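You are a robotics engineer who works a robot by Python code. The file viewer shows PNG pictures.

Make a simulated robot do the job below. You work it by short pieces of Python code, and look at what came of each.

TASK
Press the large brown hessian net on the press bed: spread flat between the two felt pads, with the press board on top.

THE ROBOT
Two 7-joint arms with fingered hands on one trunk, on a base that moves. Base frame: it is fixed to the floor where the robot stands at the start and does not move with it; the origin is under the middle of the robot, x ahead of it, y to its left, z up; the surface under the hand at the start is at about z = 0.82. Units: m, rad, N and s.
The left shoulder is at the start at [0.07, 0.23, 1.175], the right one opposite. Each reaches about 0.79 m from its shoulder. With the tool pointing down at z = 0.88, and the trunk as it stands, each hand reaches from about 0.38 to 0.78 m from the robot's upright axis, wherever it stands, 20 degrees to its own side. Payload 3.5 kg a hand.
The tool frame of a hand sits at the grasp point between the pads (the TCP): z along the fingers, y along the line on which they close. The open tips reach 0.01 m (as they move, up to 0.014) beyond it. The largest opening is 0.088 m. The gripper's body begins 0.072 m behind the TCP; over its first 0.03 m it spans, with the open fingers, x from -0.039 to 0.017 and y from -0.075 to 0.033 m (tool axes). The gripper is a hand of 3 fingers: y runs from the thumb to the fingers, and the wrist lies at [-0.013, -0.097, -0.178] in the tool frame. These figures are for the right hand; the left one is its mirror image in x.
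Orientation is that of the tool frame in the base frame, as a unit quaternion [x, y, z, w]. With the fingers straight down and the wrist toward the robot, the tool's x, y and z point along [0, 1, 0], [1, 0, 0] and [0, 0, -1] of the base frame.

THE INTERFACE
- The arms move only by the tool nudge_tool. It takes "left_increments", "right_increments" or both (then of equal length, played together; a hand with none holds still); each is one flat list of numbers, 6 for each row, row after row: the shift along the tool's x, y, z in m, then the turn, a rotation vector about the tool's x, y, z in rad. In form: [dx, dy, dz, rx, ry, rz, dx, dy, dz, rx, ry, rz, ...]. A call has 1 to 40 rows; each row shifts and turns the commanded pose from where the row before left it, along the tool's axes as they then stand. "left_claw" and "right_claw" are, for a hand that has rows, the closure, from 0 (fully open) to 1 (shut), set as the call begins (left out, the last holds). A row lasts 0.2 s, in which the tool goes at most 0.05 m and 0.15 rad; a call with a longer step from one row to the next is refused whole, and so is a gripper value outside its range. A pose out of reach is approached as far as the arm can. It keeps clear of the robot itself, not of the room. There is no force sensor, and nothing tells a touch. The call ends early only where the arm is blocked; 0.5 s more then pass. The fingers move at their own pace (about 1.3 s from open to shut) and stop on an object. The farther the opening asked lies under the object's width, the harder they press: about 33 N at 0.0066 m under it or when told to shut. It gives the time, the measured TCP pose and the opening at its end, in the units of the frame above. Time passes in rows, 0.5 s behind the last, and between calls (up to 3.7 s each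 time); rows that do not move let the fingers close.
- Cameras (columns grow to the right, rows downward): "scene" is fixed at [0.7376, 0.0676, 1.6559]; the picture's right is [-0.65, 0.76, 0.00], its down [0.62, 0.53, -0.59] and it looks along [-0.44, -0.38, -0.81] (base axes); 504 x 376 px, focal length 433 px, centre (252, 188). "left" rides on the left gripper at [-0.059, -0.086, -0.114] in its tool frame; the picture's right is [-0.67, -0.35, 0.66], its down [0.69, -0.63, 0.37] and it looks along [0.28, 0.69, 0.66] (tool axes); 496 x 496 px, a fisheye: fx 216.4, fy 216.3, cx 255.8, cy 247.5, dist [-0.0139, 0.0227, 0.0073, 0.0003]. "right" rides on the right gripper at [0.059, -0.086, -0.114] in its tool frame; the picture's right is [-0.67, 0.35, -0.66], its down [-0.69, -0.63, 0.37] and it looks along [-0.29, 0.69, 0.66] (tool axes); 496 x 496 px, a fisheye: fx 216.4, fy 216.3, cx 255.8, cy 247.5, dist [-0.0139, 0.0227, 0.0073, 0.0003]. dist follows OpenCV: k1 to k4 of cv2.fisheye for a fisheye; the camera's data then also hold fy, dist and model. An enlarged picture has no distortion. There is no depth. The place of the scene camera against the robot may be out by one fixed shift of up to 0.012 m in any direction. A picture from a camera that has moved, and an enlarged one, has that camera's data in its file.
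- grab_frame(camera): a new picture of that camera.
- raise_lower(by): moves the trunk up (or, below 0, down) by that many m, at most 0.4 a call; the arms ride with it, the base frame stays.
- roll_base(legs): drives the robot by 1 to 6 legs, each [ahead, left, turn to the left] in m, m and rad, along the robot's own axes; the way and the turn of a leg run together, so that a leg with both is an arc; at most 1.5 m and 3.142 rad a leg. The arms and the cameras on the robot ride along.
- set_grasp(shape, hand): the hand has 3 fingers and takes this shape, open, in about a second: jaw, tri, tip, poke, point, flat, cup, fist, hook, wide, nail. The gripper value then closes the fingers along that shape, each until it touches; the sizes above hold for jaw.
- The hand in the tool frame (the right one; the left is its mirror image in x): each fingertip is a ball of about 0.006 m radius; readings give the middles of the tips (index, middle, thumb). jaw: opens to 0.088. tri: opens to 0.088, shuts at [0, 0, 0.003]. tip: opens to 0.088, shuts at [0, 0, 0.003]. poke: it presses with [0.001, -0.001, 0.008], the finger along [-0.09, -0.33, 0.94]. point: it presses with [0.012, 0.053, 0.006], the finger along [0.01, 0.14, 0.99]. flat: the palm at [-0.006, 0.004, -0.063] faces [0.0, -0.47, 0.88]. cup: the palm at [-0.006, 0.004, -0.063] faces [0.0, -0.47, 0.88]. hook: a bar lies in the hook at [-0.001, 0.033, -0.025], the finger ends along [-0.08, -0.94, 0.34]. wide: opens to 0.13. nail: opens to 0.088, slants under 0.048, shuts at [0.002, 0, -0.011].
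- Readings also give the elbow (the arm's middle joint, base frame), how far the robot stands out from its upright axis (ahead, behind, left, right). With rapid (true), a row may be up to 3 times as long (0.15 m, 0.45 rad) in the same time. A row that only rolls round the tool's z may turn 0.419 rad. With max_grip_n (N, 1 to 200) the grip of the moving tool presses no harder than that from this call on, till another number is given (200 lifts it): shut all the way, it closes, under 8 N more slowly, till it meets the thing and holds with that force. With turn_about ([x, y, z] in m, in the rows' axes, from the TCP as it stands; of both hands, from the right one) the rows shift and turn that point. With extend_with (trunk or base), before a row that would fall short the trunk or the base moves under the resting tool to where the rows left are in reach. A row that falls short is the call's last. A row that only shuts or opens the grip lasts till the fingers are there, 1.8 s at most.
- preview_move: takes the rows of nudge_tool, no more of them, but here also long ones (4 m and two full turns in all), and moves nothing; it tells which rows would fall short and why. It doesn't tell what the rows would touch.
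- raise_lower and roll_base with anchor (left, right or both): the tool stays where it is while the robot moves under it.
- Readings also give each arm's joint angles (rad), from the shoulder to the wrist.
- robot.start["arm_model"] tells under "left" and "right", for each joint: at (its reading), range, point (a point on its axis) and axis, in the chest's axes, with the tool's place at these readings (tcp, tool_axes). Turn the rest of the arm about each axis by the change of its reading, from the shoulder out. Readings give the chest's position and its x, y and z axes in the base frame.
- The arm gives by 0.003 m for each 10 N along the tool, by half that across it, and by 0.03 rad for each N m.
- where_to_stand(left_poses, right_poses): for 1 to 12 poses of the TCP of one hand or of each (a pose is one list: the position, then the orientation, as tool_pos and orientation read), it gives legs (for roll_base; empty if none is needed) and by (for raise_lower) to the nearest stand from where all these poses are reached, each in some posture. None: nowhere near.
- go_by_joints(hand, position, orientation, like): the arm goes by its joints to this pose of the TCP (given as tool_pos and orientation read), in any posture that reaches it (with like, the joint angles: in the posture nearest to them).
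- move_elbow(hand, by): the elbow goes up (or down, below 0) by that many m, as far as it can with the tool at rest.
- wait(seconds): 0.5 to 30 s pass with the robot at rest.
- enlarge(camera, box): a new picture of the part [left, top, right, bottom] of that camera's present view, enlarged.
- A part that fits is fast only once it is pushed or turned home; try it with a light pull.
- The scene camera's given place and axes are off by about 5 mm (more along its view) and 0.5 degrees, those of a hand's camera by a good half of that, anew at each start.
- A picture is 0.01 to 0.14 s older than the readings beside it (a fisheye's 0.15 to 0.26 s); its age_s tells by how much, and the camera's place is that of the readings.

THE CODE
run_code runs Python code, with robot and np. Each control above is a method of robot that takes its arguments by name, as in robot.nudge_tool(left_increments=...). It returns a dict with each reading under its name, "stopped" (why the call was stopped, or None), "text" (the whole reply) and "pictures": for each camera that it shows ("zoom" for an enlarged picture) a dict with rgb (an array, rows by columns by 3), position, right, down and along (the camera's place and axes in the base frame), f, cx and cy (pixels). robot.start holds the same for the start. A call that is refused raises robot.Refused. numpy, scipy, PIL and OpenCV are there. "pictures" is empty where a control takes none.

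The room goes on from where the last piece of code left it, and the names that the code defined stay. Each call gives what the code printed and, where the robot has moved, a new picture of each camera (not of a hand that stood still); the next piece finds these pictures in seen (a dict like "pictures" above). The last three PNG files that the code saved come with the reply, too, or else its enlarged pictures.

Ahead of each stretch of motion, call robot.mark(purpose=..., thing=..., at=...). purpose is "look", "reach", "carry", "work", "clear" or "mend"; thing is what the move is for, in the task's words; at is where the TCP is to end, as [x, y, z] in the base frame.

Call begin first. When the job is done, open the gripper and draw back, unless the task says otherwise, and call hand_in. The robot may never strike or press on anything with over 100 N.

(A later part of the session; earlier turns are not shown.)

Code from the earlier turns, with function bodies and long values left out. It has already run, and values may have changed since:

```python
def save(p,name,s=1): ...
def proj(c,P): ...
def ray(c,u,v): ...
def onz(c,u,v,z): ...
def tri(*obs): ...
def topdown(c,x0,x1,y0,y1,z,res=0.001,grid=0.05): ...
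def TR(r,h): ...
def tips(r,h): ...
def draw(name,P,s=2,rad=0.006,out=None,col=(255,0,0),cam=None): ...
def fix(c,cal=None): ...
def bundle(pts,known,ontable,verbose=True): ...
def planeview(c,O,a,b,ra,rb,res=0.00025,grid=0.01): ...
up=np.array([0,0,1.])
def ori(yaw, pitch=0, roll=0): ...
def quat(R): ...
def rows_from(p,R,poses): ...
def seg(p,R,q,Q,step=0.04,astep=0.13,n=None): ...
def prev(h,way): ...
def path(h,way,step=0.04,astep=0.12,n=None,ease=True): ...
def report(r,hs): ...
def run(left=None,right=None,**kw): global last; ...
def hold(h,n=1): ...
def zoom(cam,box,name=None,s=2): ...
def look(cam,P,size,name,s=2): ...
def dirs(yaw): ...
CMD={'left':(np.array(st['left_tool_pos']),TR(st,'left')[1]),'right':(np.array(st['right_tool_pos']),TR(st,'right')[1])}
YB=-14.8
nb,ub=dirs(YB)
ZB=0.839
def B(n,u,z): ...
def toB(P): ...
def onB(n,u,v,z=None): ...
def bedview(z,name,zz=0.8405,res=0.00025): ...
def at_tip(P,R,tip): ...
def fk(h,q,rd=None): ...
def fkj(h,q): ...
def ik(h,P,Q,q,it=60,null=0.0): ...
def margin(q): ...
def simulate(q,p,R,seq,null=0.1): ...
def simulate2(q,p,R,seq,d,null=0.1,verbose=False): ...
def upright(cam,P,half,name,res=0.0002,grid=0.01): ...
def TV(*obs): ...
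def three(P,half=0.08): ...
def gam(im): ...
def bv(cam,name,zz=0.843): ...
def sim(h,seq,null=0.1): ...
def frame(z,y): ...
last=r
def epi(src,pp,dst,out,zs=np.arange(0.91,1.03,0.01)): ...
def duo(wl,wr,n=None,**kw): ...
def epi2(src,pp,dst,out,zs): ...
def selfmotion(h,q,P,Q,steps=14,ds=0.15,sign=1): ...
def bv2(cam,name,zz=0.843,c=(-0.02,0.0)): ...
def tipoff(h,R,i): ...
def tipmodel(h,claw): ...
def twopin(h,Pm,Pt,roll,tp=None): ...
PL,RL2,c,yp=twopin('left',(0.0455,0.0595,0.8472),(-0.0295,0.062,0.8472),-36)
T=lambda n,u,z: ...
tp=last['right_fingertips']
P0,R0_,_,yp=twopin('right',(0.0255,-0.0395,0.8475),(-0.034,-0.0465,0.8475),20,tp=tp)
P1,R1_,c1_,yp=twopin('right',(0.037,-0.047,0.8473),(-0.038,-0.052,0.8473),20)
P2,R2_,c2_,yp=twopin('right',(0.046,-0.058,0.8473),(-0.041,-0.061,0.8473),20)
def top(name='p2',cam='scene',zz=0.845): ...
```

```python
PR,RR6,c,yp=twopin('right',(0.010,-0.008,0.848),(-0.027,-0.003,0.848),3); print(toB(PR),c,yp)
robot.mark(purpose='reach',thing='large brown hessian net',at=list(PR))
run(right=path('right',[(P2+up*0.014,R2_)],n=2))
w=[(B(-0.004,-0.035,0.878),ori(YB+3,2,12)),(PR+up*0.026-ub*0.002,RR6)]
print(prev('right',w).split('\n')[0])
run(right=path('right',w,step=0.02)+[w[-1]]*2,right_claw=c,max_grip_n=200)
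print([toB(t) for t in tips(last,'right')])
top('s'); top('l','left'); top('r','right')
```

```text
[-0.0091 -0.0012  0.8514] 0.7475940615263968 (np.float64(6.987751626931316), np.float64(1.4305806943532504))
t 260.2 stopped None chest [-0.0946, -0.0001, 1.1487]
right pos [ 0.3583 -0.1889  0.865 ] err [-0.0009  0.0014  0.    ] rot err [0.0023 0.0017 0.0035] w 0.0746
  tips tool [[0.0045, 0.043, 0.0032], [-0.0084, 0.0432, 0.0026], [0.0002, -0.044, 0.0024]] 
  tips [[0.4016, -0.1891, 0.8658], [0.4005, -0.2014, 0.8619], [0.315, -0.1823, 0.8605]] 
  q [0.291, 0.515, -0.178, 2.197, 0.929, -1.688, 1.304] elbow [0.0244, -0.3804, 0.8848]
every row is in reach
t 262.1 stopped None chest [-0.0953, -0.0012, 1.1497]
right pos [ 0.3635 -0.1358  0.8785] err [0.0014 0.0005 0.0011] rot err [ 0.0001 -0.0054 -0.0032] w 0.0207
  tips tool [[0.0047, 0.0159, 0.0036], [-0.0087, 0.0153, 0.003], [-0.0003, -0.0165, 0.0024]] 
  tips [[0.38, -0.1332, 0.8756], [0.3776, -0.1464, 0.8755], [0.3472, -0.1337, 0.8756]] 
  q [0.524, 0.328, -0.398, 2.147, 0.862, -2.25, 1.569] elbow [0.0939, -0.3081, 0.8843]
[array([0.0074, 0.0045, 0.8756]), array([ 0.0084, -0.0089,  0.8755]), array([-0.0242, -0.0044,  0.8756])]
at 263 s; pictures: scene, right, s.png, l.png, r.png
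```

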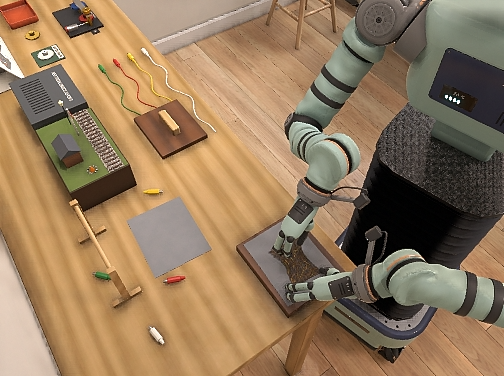

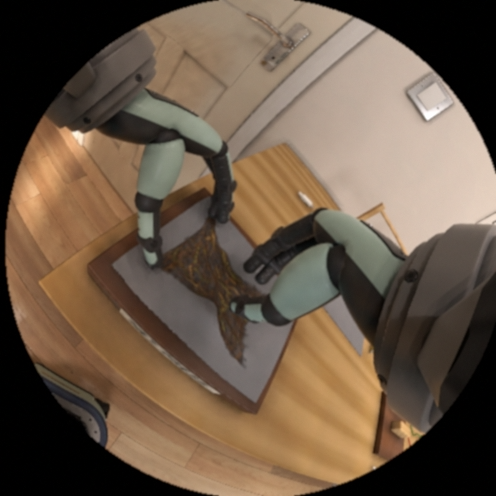

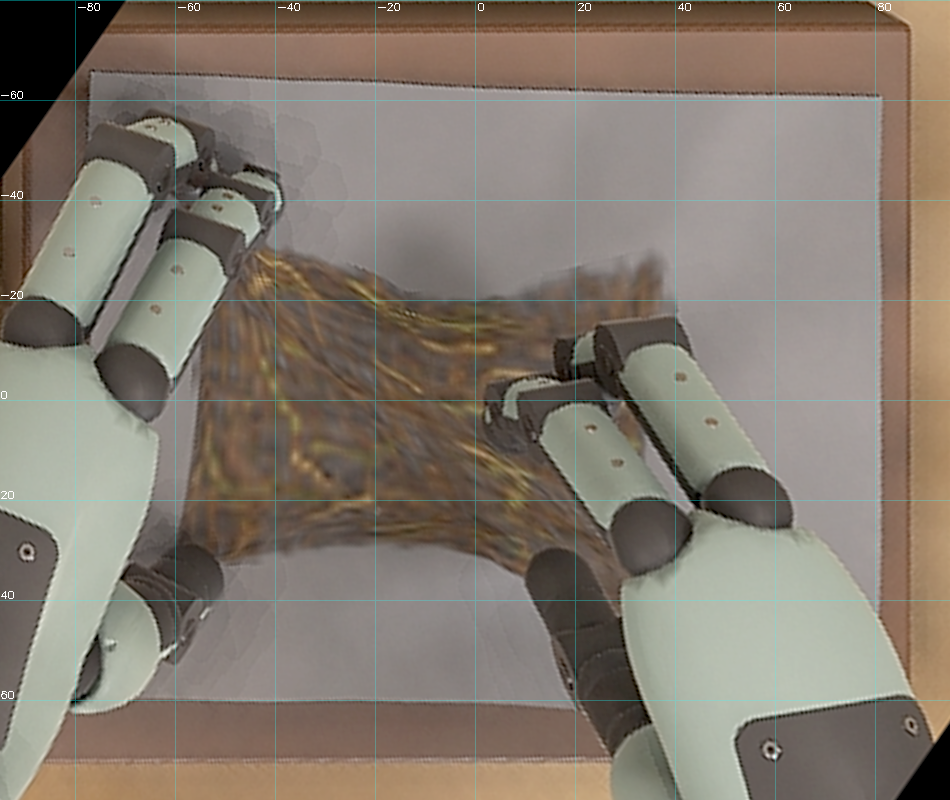

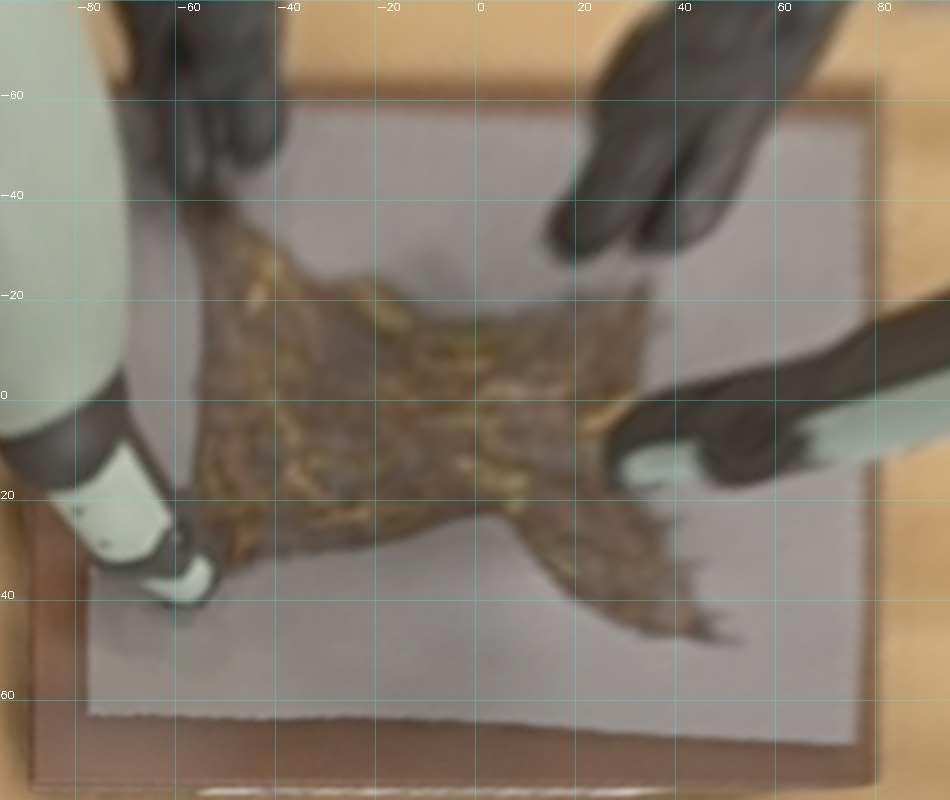

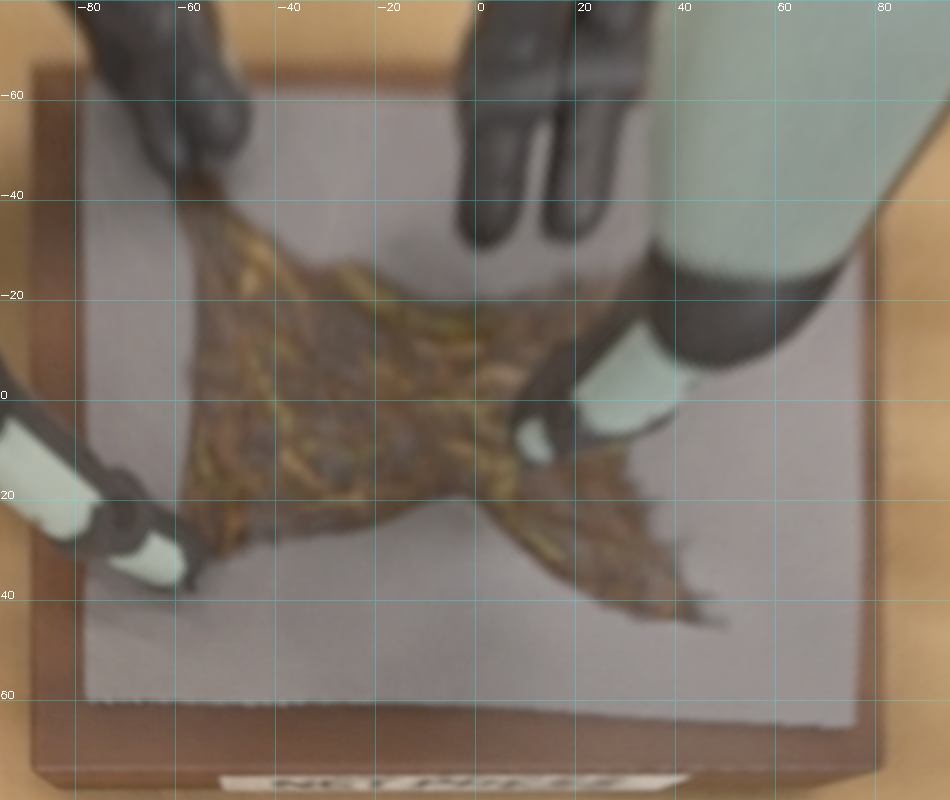

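```python
tp=last['right_fingertips']
P0,R0_,_,yp=twopin('right',(0.0115,-0.008,0.8478),(-0.021,-0.002,0.8478),2.5,tp=tp); print(toB(P0),yp)
P1,R1_,c1_,yp=twopin('right',(0.039,-0.009,0.8476),(-0.034,-0.002,0.8476),2.5); print(toB(P1),c1_,yp)
robot.mark(purpose='work',thing='large brown hessian net',at=list(P1))
run(right=path('right',[(P0+up*0.009,R0_),(P0,R0_)],step=0.01),max_grip_n=1)
print([toB(t) for t in tips(last,'right')])
Pm=(P0+P1)/2
run(right=path('right',[(Pm,R1_)],n=2),right_claw=(c1_+0.76)/2)
run(right=path('right',[(P1,R1_)],n=2),right_claw=c1_)
print([toB(t) for t in tips(last,'left')],[toB(t) for t in tips(last,'right')])
top('s'); top('l','left'); top('r','right')
```

```text
[-0.0046 -0.0006  0.8507] (np.float64(4.27277939843516), np.float64(1.739638274877695))
[ 0.0023 -0.0011  0.8503] 0.31893234915199153 (np.float64(1.687194286629916), np.float64(1.3546805541972438))
t 264.3 stopped None chest [-0.096, 0.0009, 1.1481]
right pos [ 0.3682 -0.1355  0.8506] err [ 0.001  -0.0005 -0.0001] rot err [ 0.0014 -0.0028  0.0045] w 0.0228
  tips tool [[0.0053, 0.0165, 0.0042], [-0.0092, 0.0177, 0.0029], [-0.0016, -0.0175, 0.0021]] 
  tips [[0.3855, -0.1331, 0.8472], [0.3841, -0.1476, 0.8479], [0.3508, -0.1339, 0.8479]] 
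  q [0.506, 0.347, -0.456, 2.082, 0.752, -2.133, 1.573] elbow [0.0874, -0.3143, 0.885]
[array([0.0127, 0.006 , 0.8472]), array([ 0.015 , -0.0084,  0.8479]), array([-0.0207, -0.0037,  0.8479])]
t 265.2 stopped None chest [-0.0955, 0.0009, 1.148]
right pos [ 0.3727 -0.1361  0.8513] err [0.0023 0.     0.0008] rot err [-0.0019  0.0047 -0.0014] w 0.0421
  tips tool [[0.006, 0.0261, 0.0032], [-0.0083, 0.026, 0.0033], [0.0005, -0.0302, 0.0017]] 
  tips [[0.3996, -0.1361, 0.8489], [0.3962, -0.15, 0.8482], [0.3435, -0.1287, 0.849]] 
  q [0.517, 0.311, -0.438, 2.056, 0.749, -2.183, 1.607] elbow [0.0895, -0.3008, 0.8835]
t 266.1 stopped None chest [-0.0952, -0.0003, 1.1495]
right pos [ 0.3739 -0.1381  0.8506] err [ 0.0002 -0.0008  0.0003] rot err [-0.0019  0.0047 -0.0014] w 0.0652
  tips tool [[0.0053, 0.0347, 0.0038], [-0.0089, 0.0392, 0.0031], [0.0007, -0.0418, 0.0021]] 
  tips [[0.409, -0.1407, 0.8477], [0.4101, -0.1556, 0.8479], [0.3334, -0.1278, 0.8477]] 
  q [0.518, 0.316, -0.435, 2.051, 0.749, -2.175, 1.602] elbow [0.0884, -0.3047, 0.8828]
[array([0.0429, 0.0488, 0.8547]), array([0.0446, 0.0596, 0.8479]), array([-0.0347,  0.06  ,  0.8477])] [array([0.0373, 0.0046, 0.8477]), array([ 0.0422, -0.0095,  0.8479]), array([-0.039 , -0.0022,  0.8477])]
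at 266 s; pictures: scene, right, s.png, l.png, r.png
```

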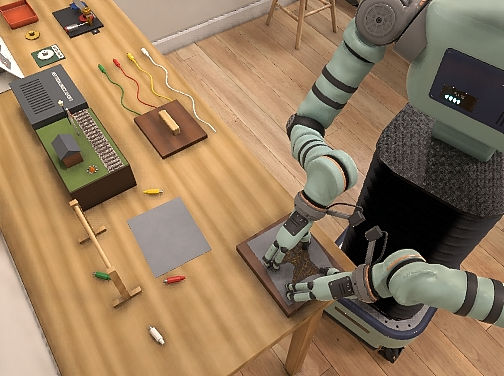

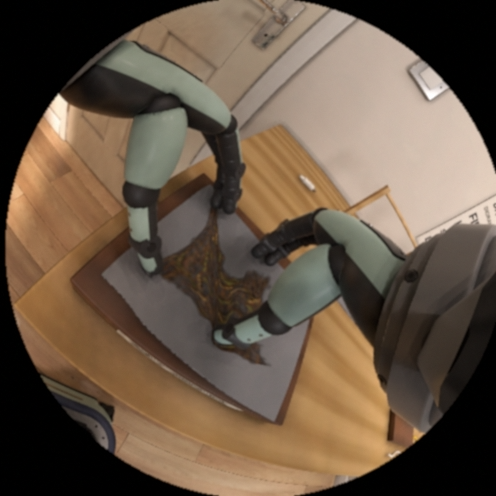

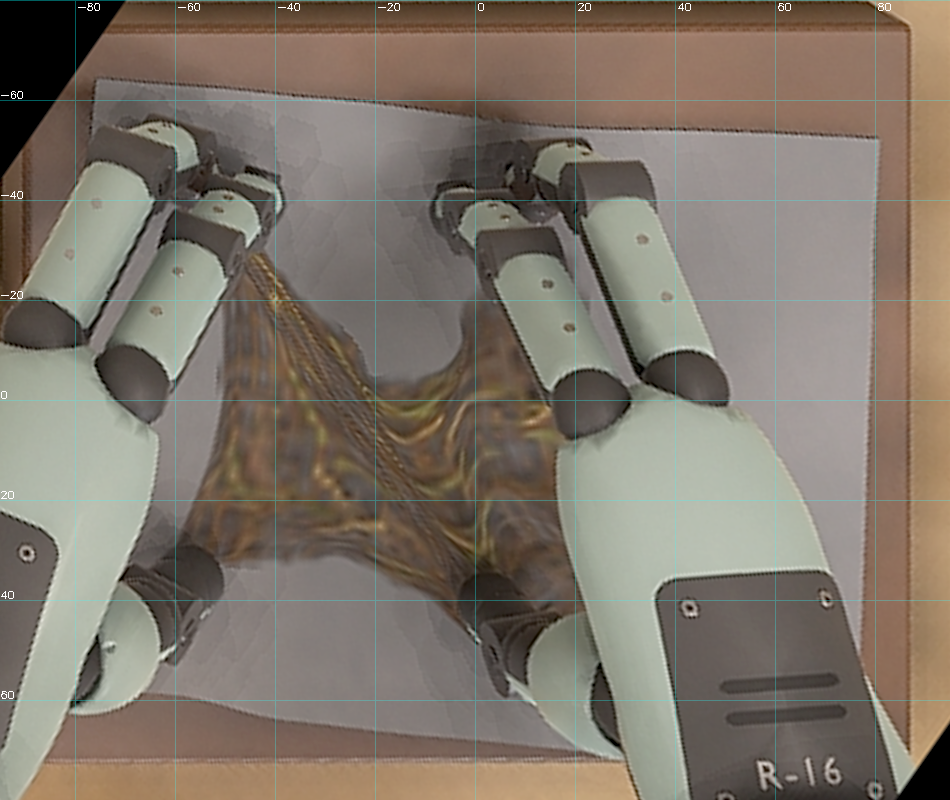

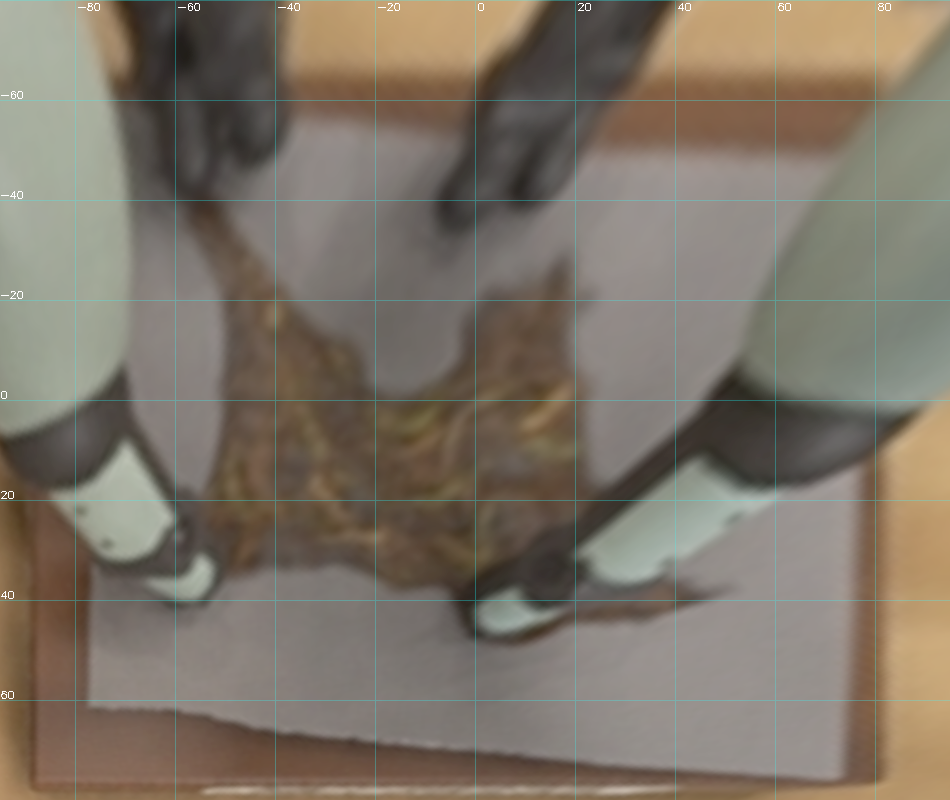

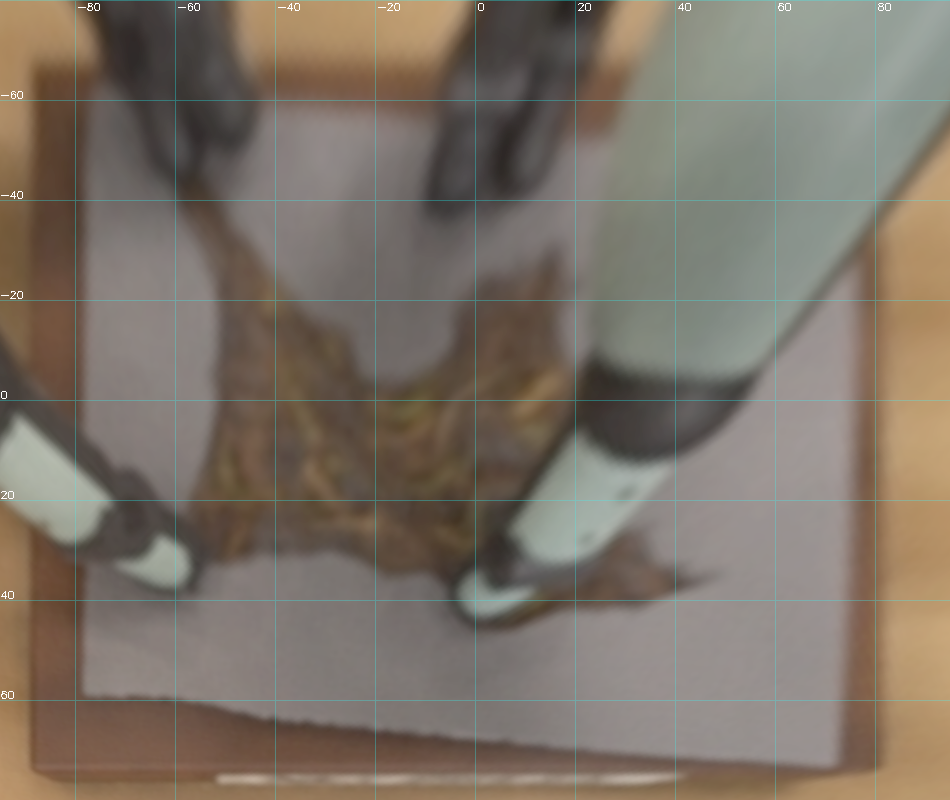

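```python
robot.mark(purpose='mend',thing='large brown hessian net',at=list(P1+nb*0.007+up*0.035))
run(right=[(P1+nb*0.0035,R1_),(P1+nb*0.007,R1_),(P1+nb*0.007,R1_)]+[(P1+nb*0.007+up*0.006,R1_),(P1+nb*0.006+up*0.018,ori(YB+2,2,7)),(P1+nb*0.003+up*0.03-ub*0.012,ori(YB+2,2,13)),(P1+up*0.036-ub*0.028,ori(YB+2,2,18)),(P1+up*0.037-ub*0.035,ori(YB+2,2,20))])
print([toB(t) for t in tips(last,'left')],[toB(t) for t in tips(last,'right')])
three(B(0.0,0.005,0.847),0.065)
```

```text
t 268.4 stopped None chest [-0.0935, -0.0001, 1.149]
right pos [ 0.3653 -0.173   0.8882] err [ 0.0006 -0.0019  0.0009] rot err [-0.0014  0.0025 -0.0012] w 0.061
  tips tool [[0.0048, 0.0353, 0.003], [-0.0088, 0.0354, 0.0022], [0.0008, -0.0369, 0.0035]] 
  tips [[0.401, -0.1755, 0.8882], [0.3983, -0.1883, 0.8843], [0.3299, -0.1629, 0.884]] 
  q [0.389, 0.445, -0.208, 2.224, 0.93, -1.92, 1.517] elbow [0.0564, -0.3536, 0.8821]
[array([0.0433, 0.0489, 0.8547]), array([0.0465, 0.0596, 0.8479]), array([-0.0343,  0.0601,  0.8477])] [array([ 0.0385, -0.0311,  0.8882]), array([ 0.0391, -0.0441,  0.8843]), array([-0.0335, -0.0371,  0.884 ])]
at 268 s; pictures: scene, right, a.png, b.png, c.png
```

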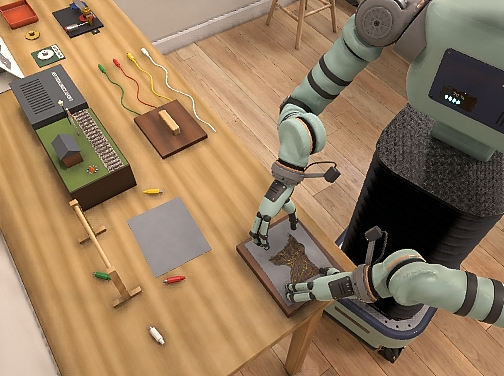

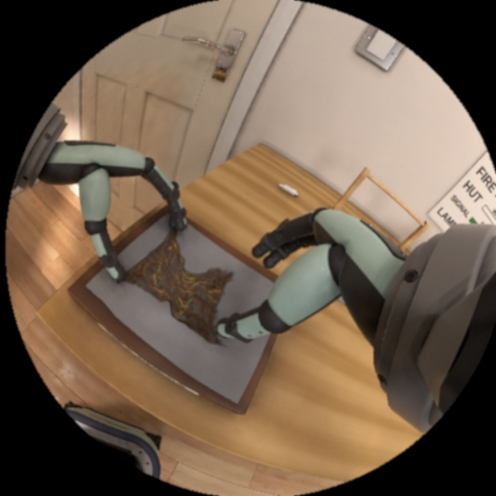

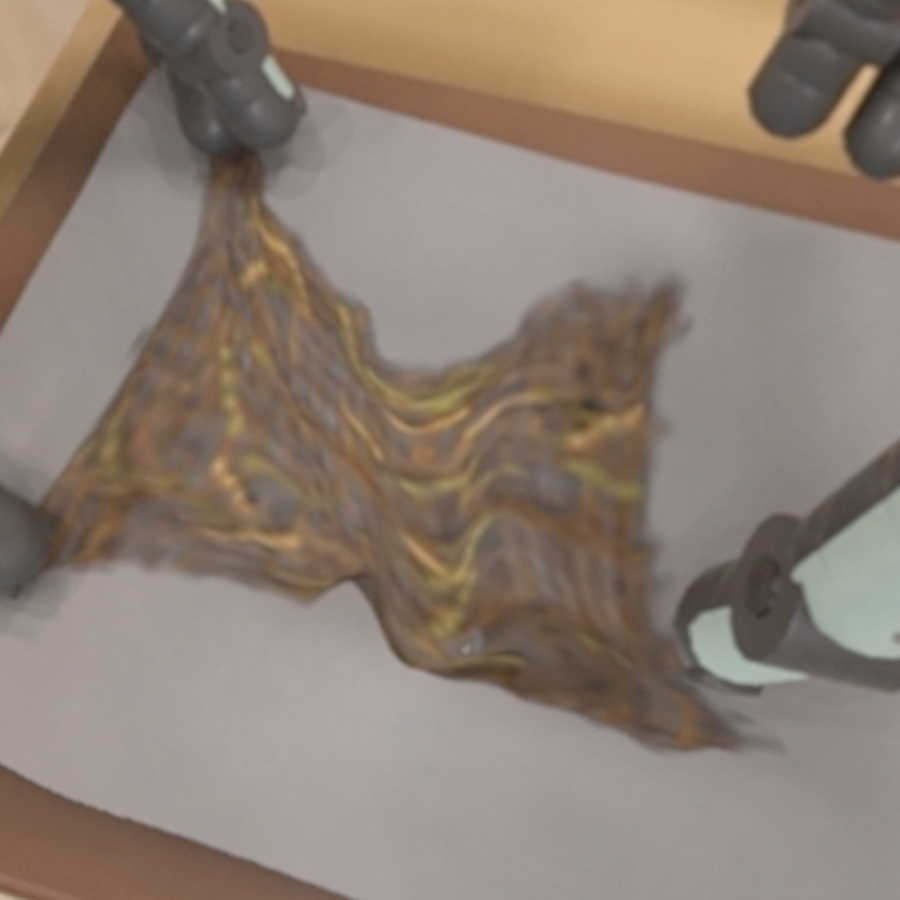

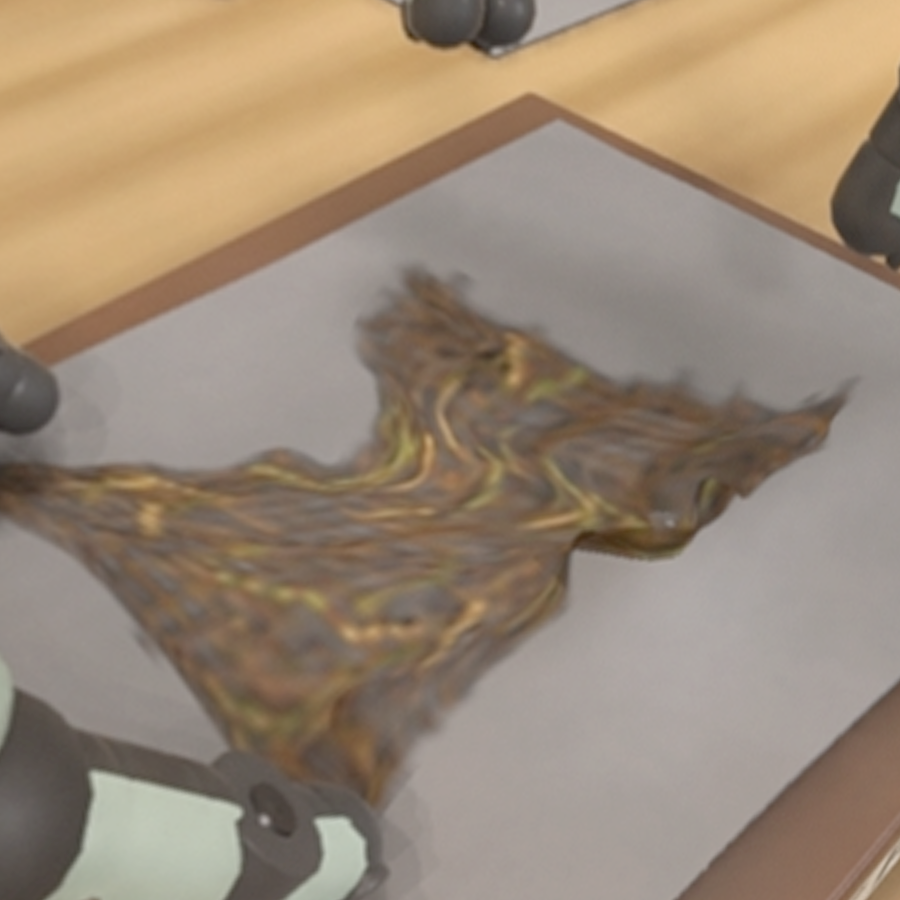

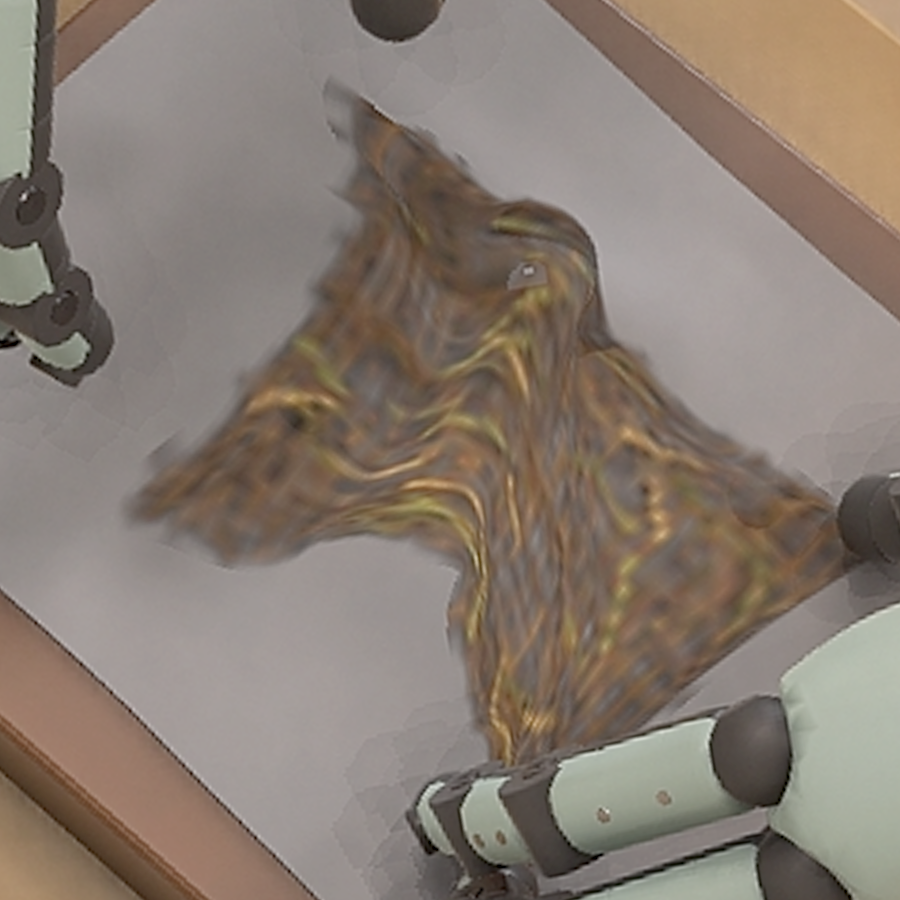

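```python
print('far',TV(('a',668,288),('b',417,272),('c',133,513)))
print('near',TV(('a',738,745),('b',843,398),('c',358,100)))
print('hole',TV(('a',466,648),('b',668,523),('c',528,271)))
print('orange',TV(('a',640,412),('b',515,338),('c',250,408)))
print('yellow dash',TV(('a',255,268),('b',150,518),('c',535,720)))
print('notch',TV(('a',430,400),('b',410,460),('c',440,510)))
print('arch',TV(('a',358,577),('b',577,537),('c',608,345)))
print('streak',TV(('a',522,663),('b',712,485),('c',495,222)))
top('s'); top('r','right')
```

```text
far (array([ 0.0375, -0.0209,  0.8459]), [0.0018, 0.0018, 0.0011])
near (array([-0.0325, -0.0437,  0.8486]), [0.0013, 0.0013, 0.0008])
hole (array([-0.0294, -0.0064,  0.8472]), [0.0011, 0.0013, 0.0006])
orange (array([ 0.0139, -0.021 ,  0.8455]), [0.0014, 0.0016, 0.0007])
yellow dash (array([0.022 , 0.0431, 0.8457]), [0.0013, 0.0014, 0.0004])
notch (array([0.0066, 0.0096, 0.8448]), [0.0019, 0.0023, 0.0006])
arch (array([-0.0263,  0.0103,  0.8534]), [0.0009, 0.0018, 0.0017])
streak (array([-0.0306, -0.0142,  0.8502]), [0.0012, 0.0013, 0.0007])
at 268 s; pictures: s.png, r.png
```

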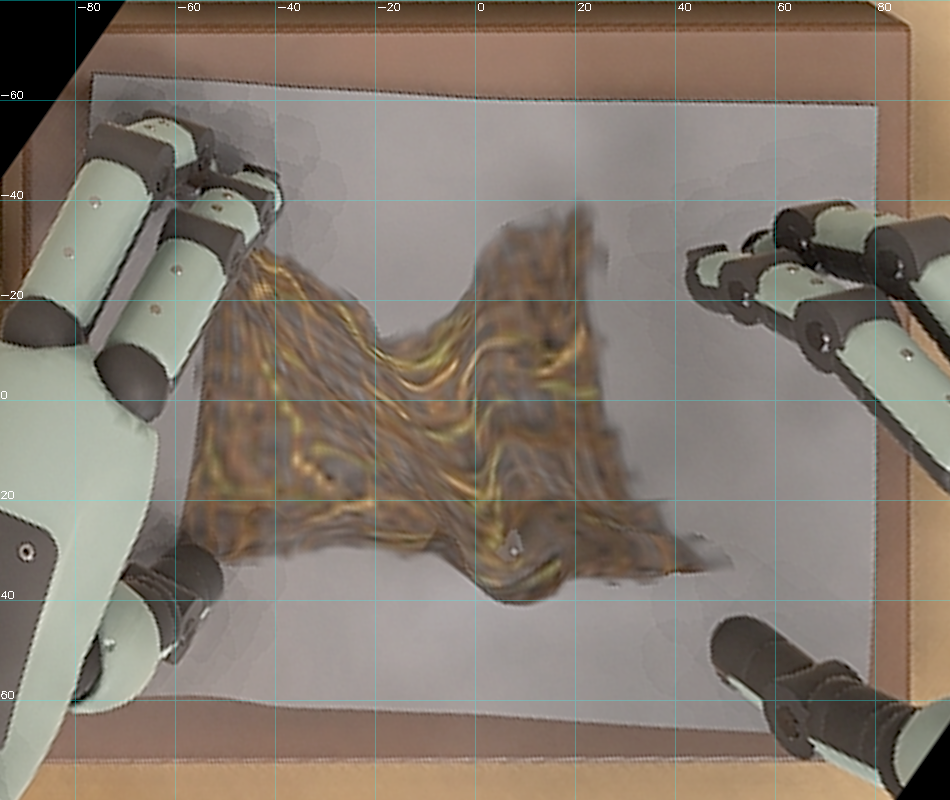

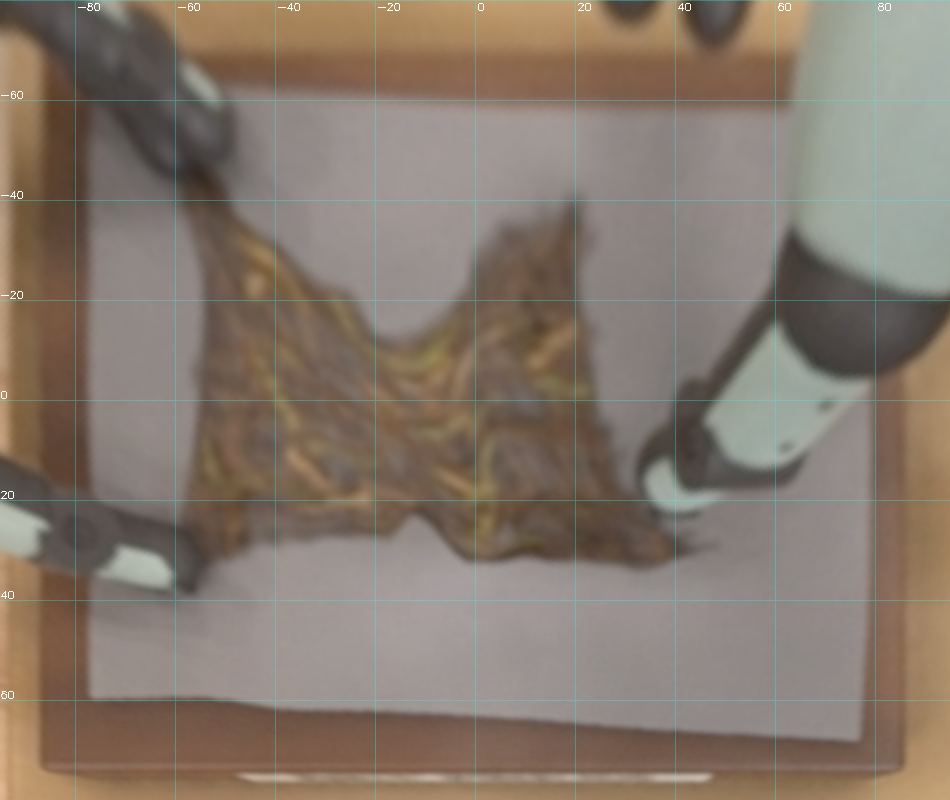

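```python
tp=last['right_fingertips']; zt=0.8470
P0,R0_,_,yp=twopin('right',(0.037,-0.0195,zt),(-0.032,-0.0405,zt),20,tp=tp); print(toB(P0),yp)
P1,R1_,_,yp=twopin('right',(0.040,-0.043,zt),(-0.032,-0.050,zt),20,tp=tp); print(toB(P1),yp)
P2,R2_,c2_,yp=twopin('right',(0.044,-0.052,zt),(-0.036,-0.055,zt),20); print(toB(P2),c2_,yp)
print(prev('right',[(P0+up*0.012,R0_),(P0,R0_),(P1,R1_),(P2,R2_)]).split('\n')[0])
robot.mark(purpose='work',thing='large brown hessian net',at=list(P2))
run(right=path('right',[(P0+up*0.014,R0_),(P0,R0_)],step=0.012))
print([toB(t) for t in tips(last,'right')])
run(right=path('right',[(P1,R1_)],n=6))
print([toB(t) for t in tips(last,'right')])
top('s'); top('l','left'); top('r','right')
```

```text
[ 0.0019 -0.0272  0.8511] (np.float64(24.383488509240998), np.float64(1.633480815557551))
[ 0.004  -0.0436  0.8511] (np.float64(13.008840554050172), np.float64(1.6334720869777242))
[ 0.0033 -0.0501  0.8508] 0.23966591552944289 (np.float64(7.953354274435437), np.float64(3.2618389589715373))
every row is in reach
t 269.8 stopped None chest [-0.0939, -0.0001, 1.1491]
right pos [ 0.3667 -0.1646  0.8537] err [ 0.0001 -0.0022  0.0026] rot err [ 0.003  -0.0067  0.0005] w 0.0607
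  tips tool [[0.0048, 0.0353, 0.003], [-0.0091, 0.0352, 0.0031], [0.0003, -0.0375, 0.0032]] 
  tips [[0.4006, -0.1532, 0.8538], [0.4028, -0.1661, 0.8489], [0.3296, -0.1695, 0.8495]] 
  q [0.37, 0.545, -0.208, 2.061, 1.126, -1.574, 0.995] elbow [0.0488, -0.3806, 0.8964]
[array([ 0.0324, -0.0097,  0.8538]), array([ 0.0379, -0.0215,  0.8489]), array([-0.032 , -0.0435,  0.8495])]
t 271.4 stopped None chest [-0.0939, 0.0003, 1.149]
right pos [ 0.3658 -0.178   0.853 ] err [0.0014 0.0008 0.0019] rot err [ 0.0052 -0.0085  0.0047] w 0.061
  tips tool [[0.0048, 0.0353, 0.003], [-0.0083, 0.0367, 0.0034], [-0.0004, -0.0373, 0.0025]] 
  tips [[0.4013, -0.1734, 0.8532], [0.4025, -0.1856, 0.8483], [0.3286, -0.1765, 0.8491]] 
  q [0.321, 0.51, -0.188, 2.122, 0.981, -1.623, 1.176] elbow [0.0297, -0.3749, 0.887]
[array([ 0.0382, -0.029 ,  0.8532]), array([ 0.0425, -0.0405,  0.8483]), array([-0.0312, -0.0506,  0.8491])]
at 271 s; pictures: scene, right, s.png, l.png, r.png
```

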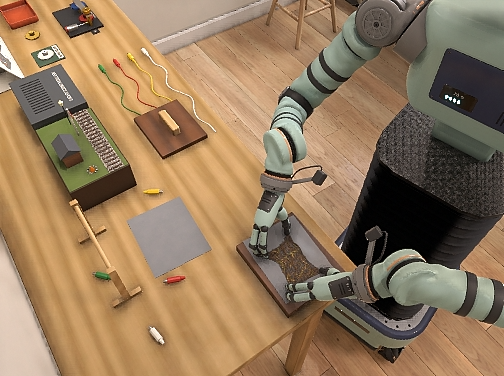

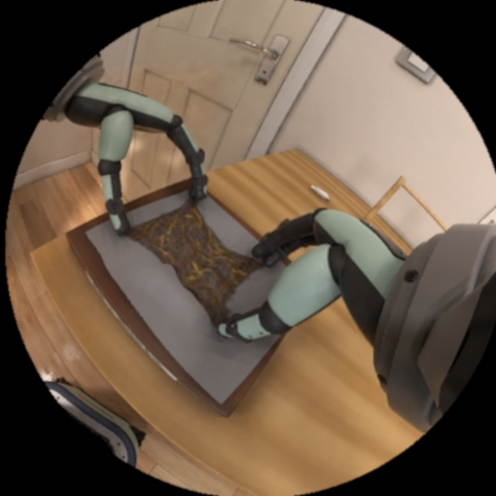

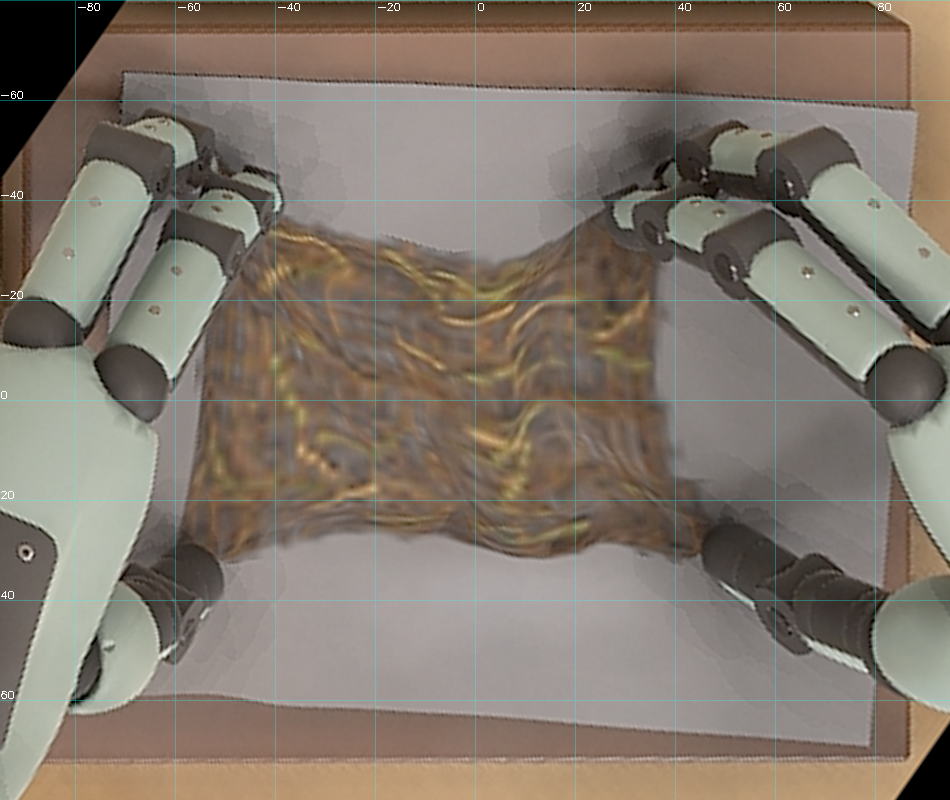

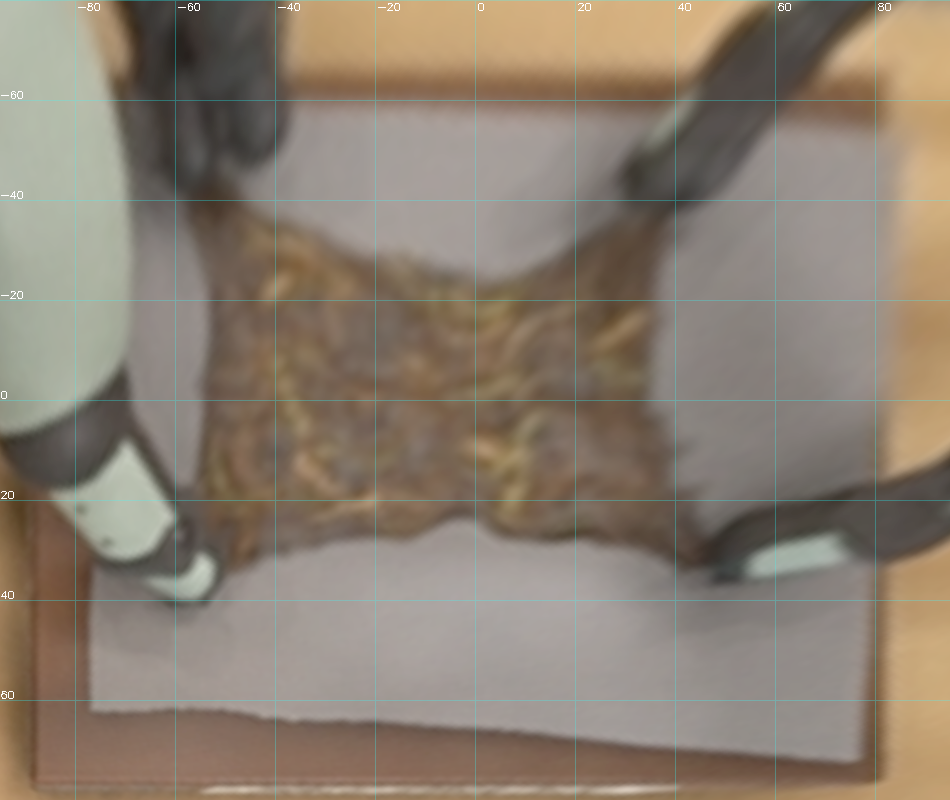

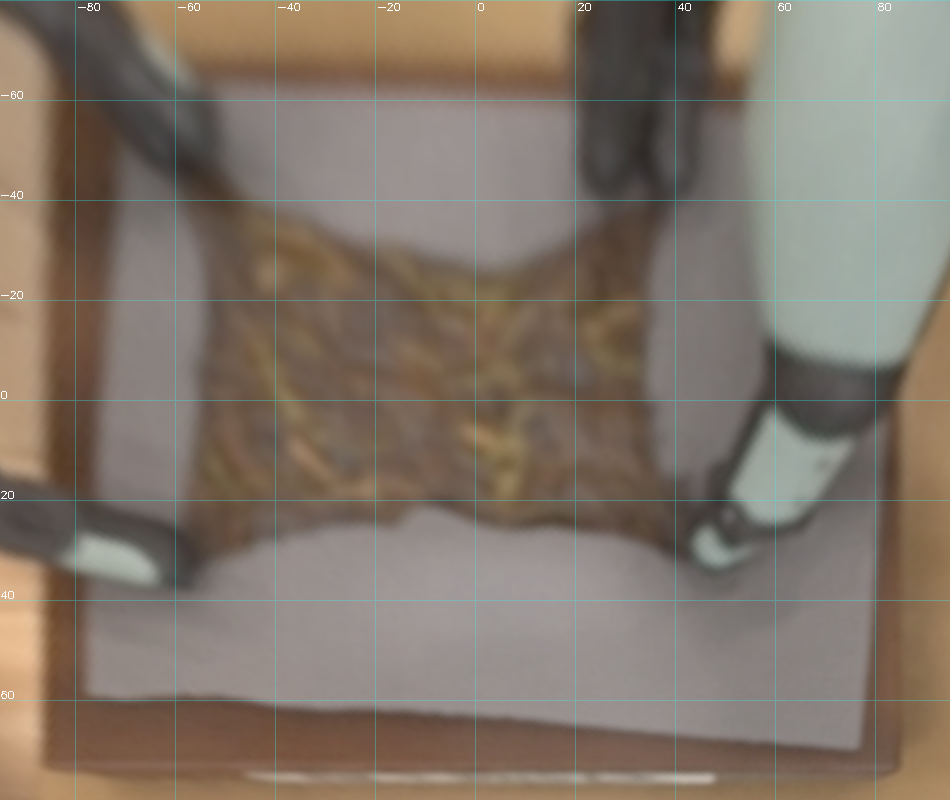

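```python
P2,R2_,c2_,yp=twopin('right',(0.045,-0.052,zt),(-0.035,-0.056,zt),20)
l0=CMD['left'][0]
run(left=[(l0-up*0.0012,RL2)],right=hold('right',1)+path('right',[(P2,R2_)],n=4),right_claw=c2_,left_claw=0.195,max_grip_n=1)
print([toB(t) for t in tips(last,'left')],[toB(t) for t in tips(last,'right')])
top('s'); top('l','left'); top('r','right')
```

```text
t 272.9 stopped None chest [-0.0953, -0.0006, 1.1487]
left pos [ 0.3923 -0.0796  0.8522] err [-0.0015  0.0012  0.0024] rot err [-0.0061  0.0006  0.0024] w 0.0729
  tips tool [[-0.0048, 0.0413, 0.0039], [0.0094, 0.0417, 0.0024], [-0.0024, -0.0406, 0.0034]] 
  tips [[0.4283, -0.1005, 0.8556], [0.4338, -0.0894, 0.8484], [0.3534, -0.0684, 0.8473]] 
  q [1.03, 0.534, -1.073, 1.635, -2.567, 0.773, -2.22] elbow [0.2038, 0.3231, 0.9948]
right pos [ 0.3637 -0.1854  0.8524] err [0.0008 0.0003 0.0016] rot err [-0.0002 -0.0041  0.0043] w 0.0669
  tips tool [[0.0054, 0.0392, 0.003], [-0.0103, 0.0404, 0.0045], [0.0019, -0.0411, 0.0025]] 
  tips [[0.4033, -0.1834, 0.8538], [0.4034, -0.1977, 0.8471], [0.3233, -0.1786, 0.8482]] 
  q [0.29, 0.487, -0.187, 2.152, 0.892, -1.628, 1.232] elbow [0.0249, -0.3708, 0.8821]
[array([0.0457, 0.0484, 0.8556]), array([0.0482, 0.0605, 0.8484]), array([-0.0349,  0.0603,  0.8473])] [array([ 0.0427, -0.0381,  0.8538]), array([ 0.0465, -0.0519,  0.8471]), array([-0.0359, -0.0539,  0.8482])]
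at 273 s; pictures: scene, right, left, s.png, l.png, r.png
```

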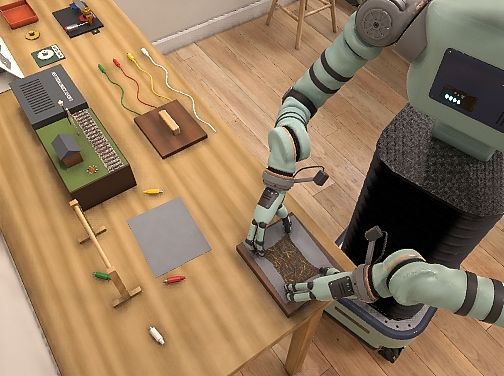

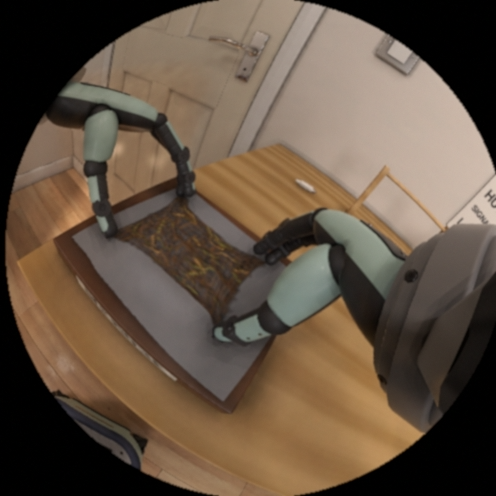

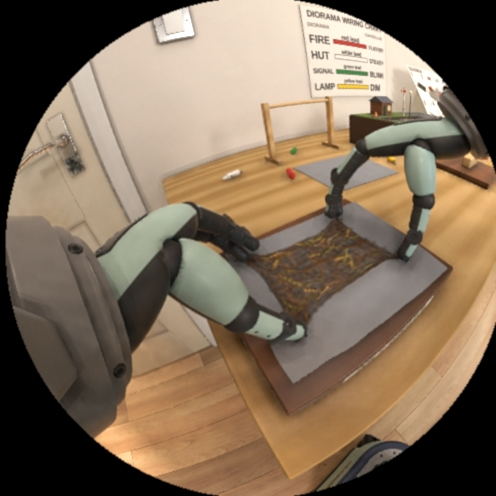

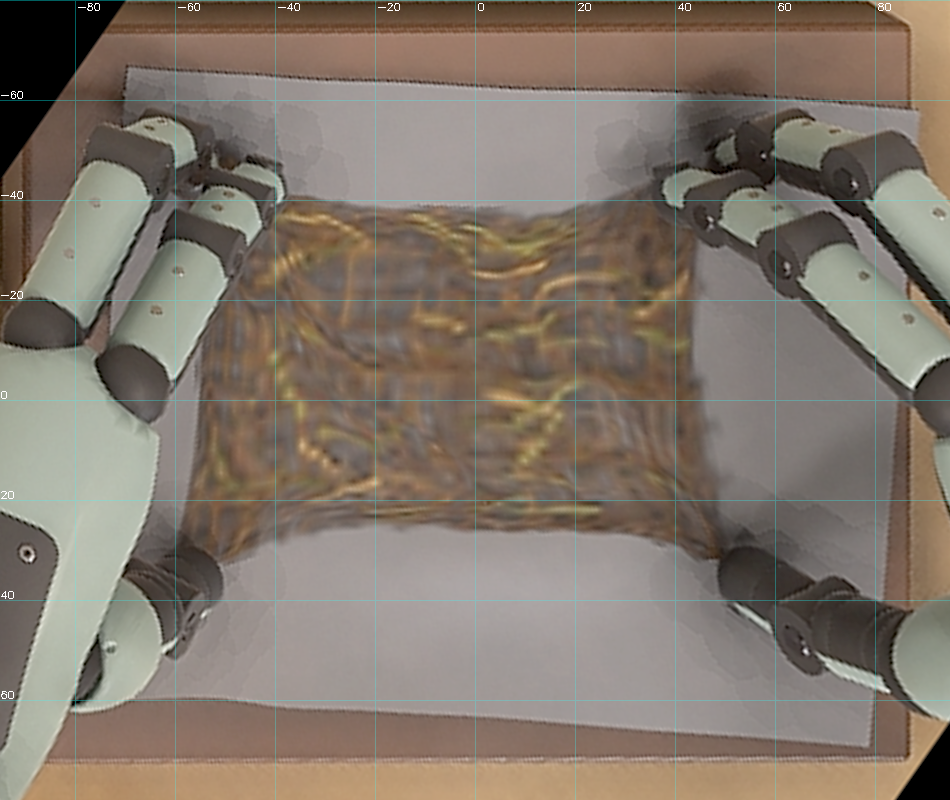

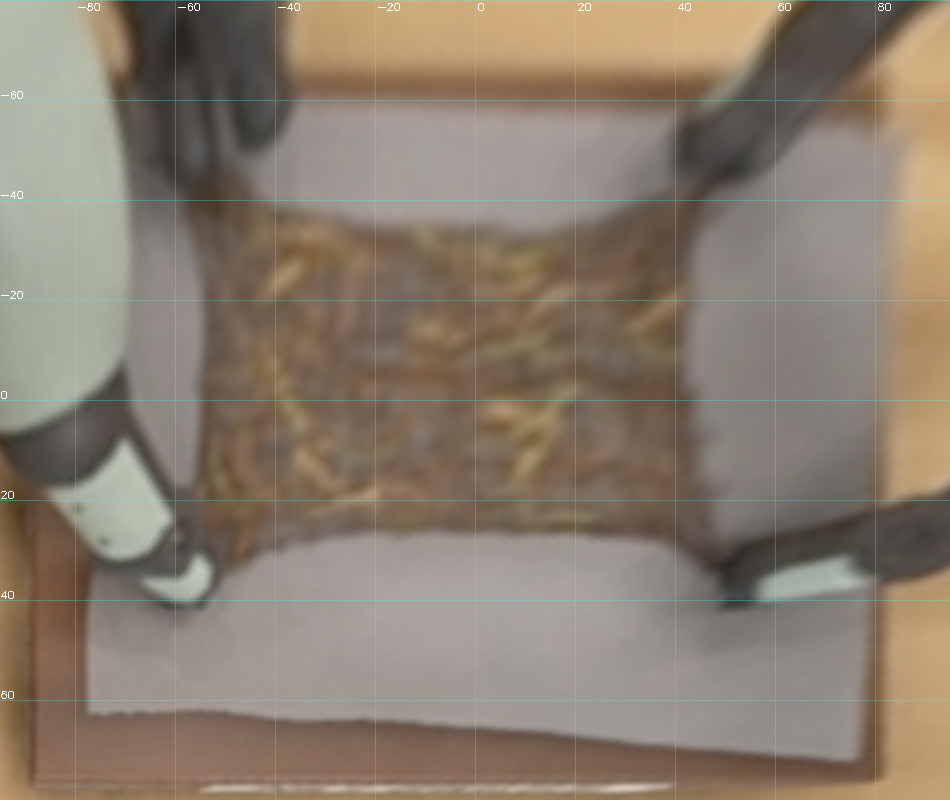

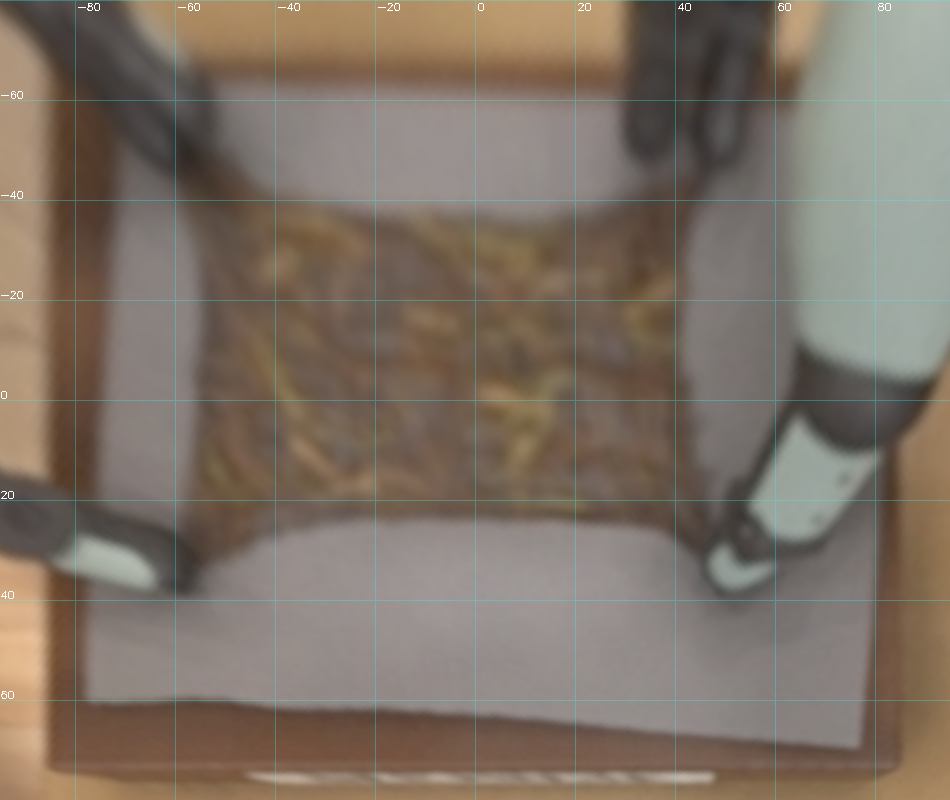

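```python
import shutil; shutil.copy('s.png','s_old.png')
robot.mark(purpose='work',thing='large brown hessian net',at=list(P2))
last=robot.wait(seconds=4)
print([toB(t) for t in tips(last,'left')],[toB(t) for t in tips(last,'right')])
top('s')
upright('right',B(0.0,0.0,0.846),0.07,'a',res=0.00014); upright('left',B(0.0,0.0,0.846),0.07,'b',res=0.00014)
```

```text
[array([0.0451, 0.0486, 0.8551]), array([0.0482, 0.0606, 0.8482]), array([-0.0351,  0.0596,  0.8482])] [array([ 0.0423, -0.0393,  0.854 ]), array([ 0.0466, -0.0532,  0.8493]), array([-0.0352, -0.0535,  0.8487])]
at 277 s; pictures: scene, right, s.png, a.png, b.png
```

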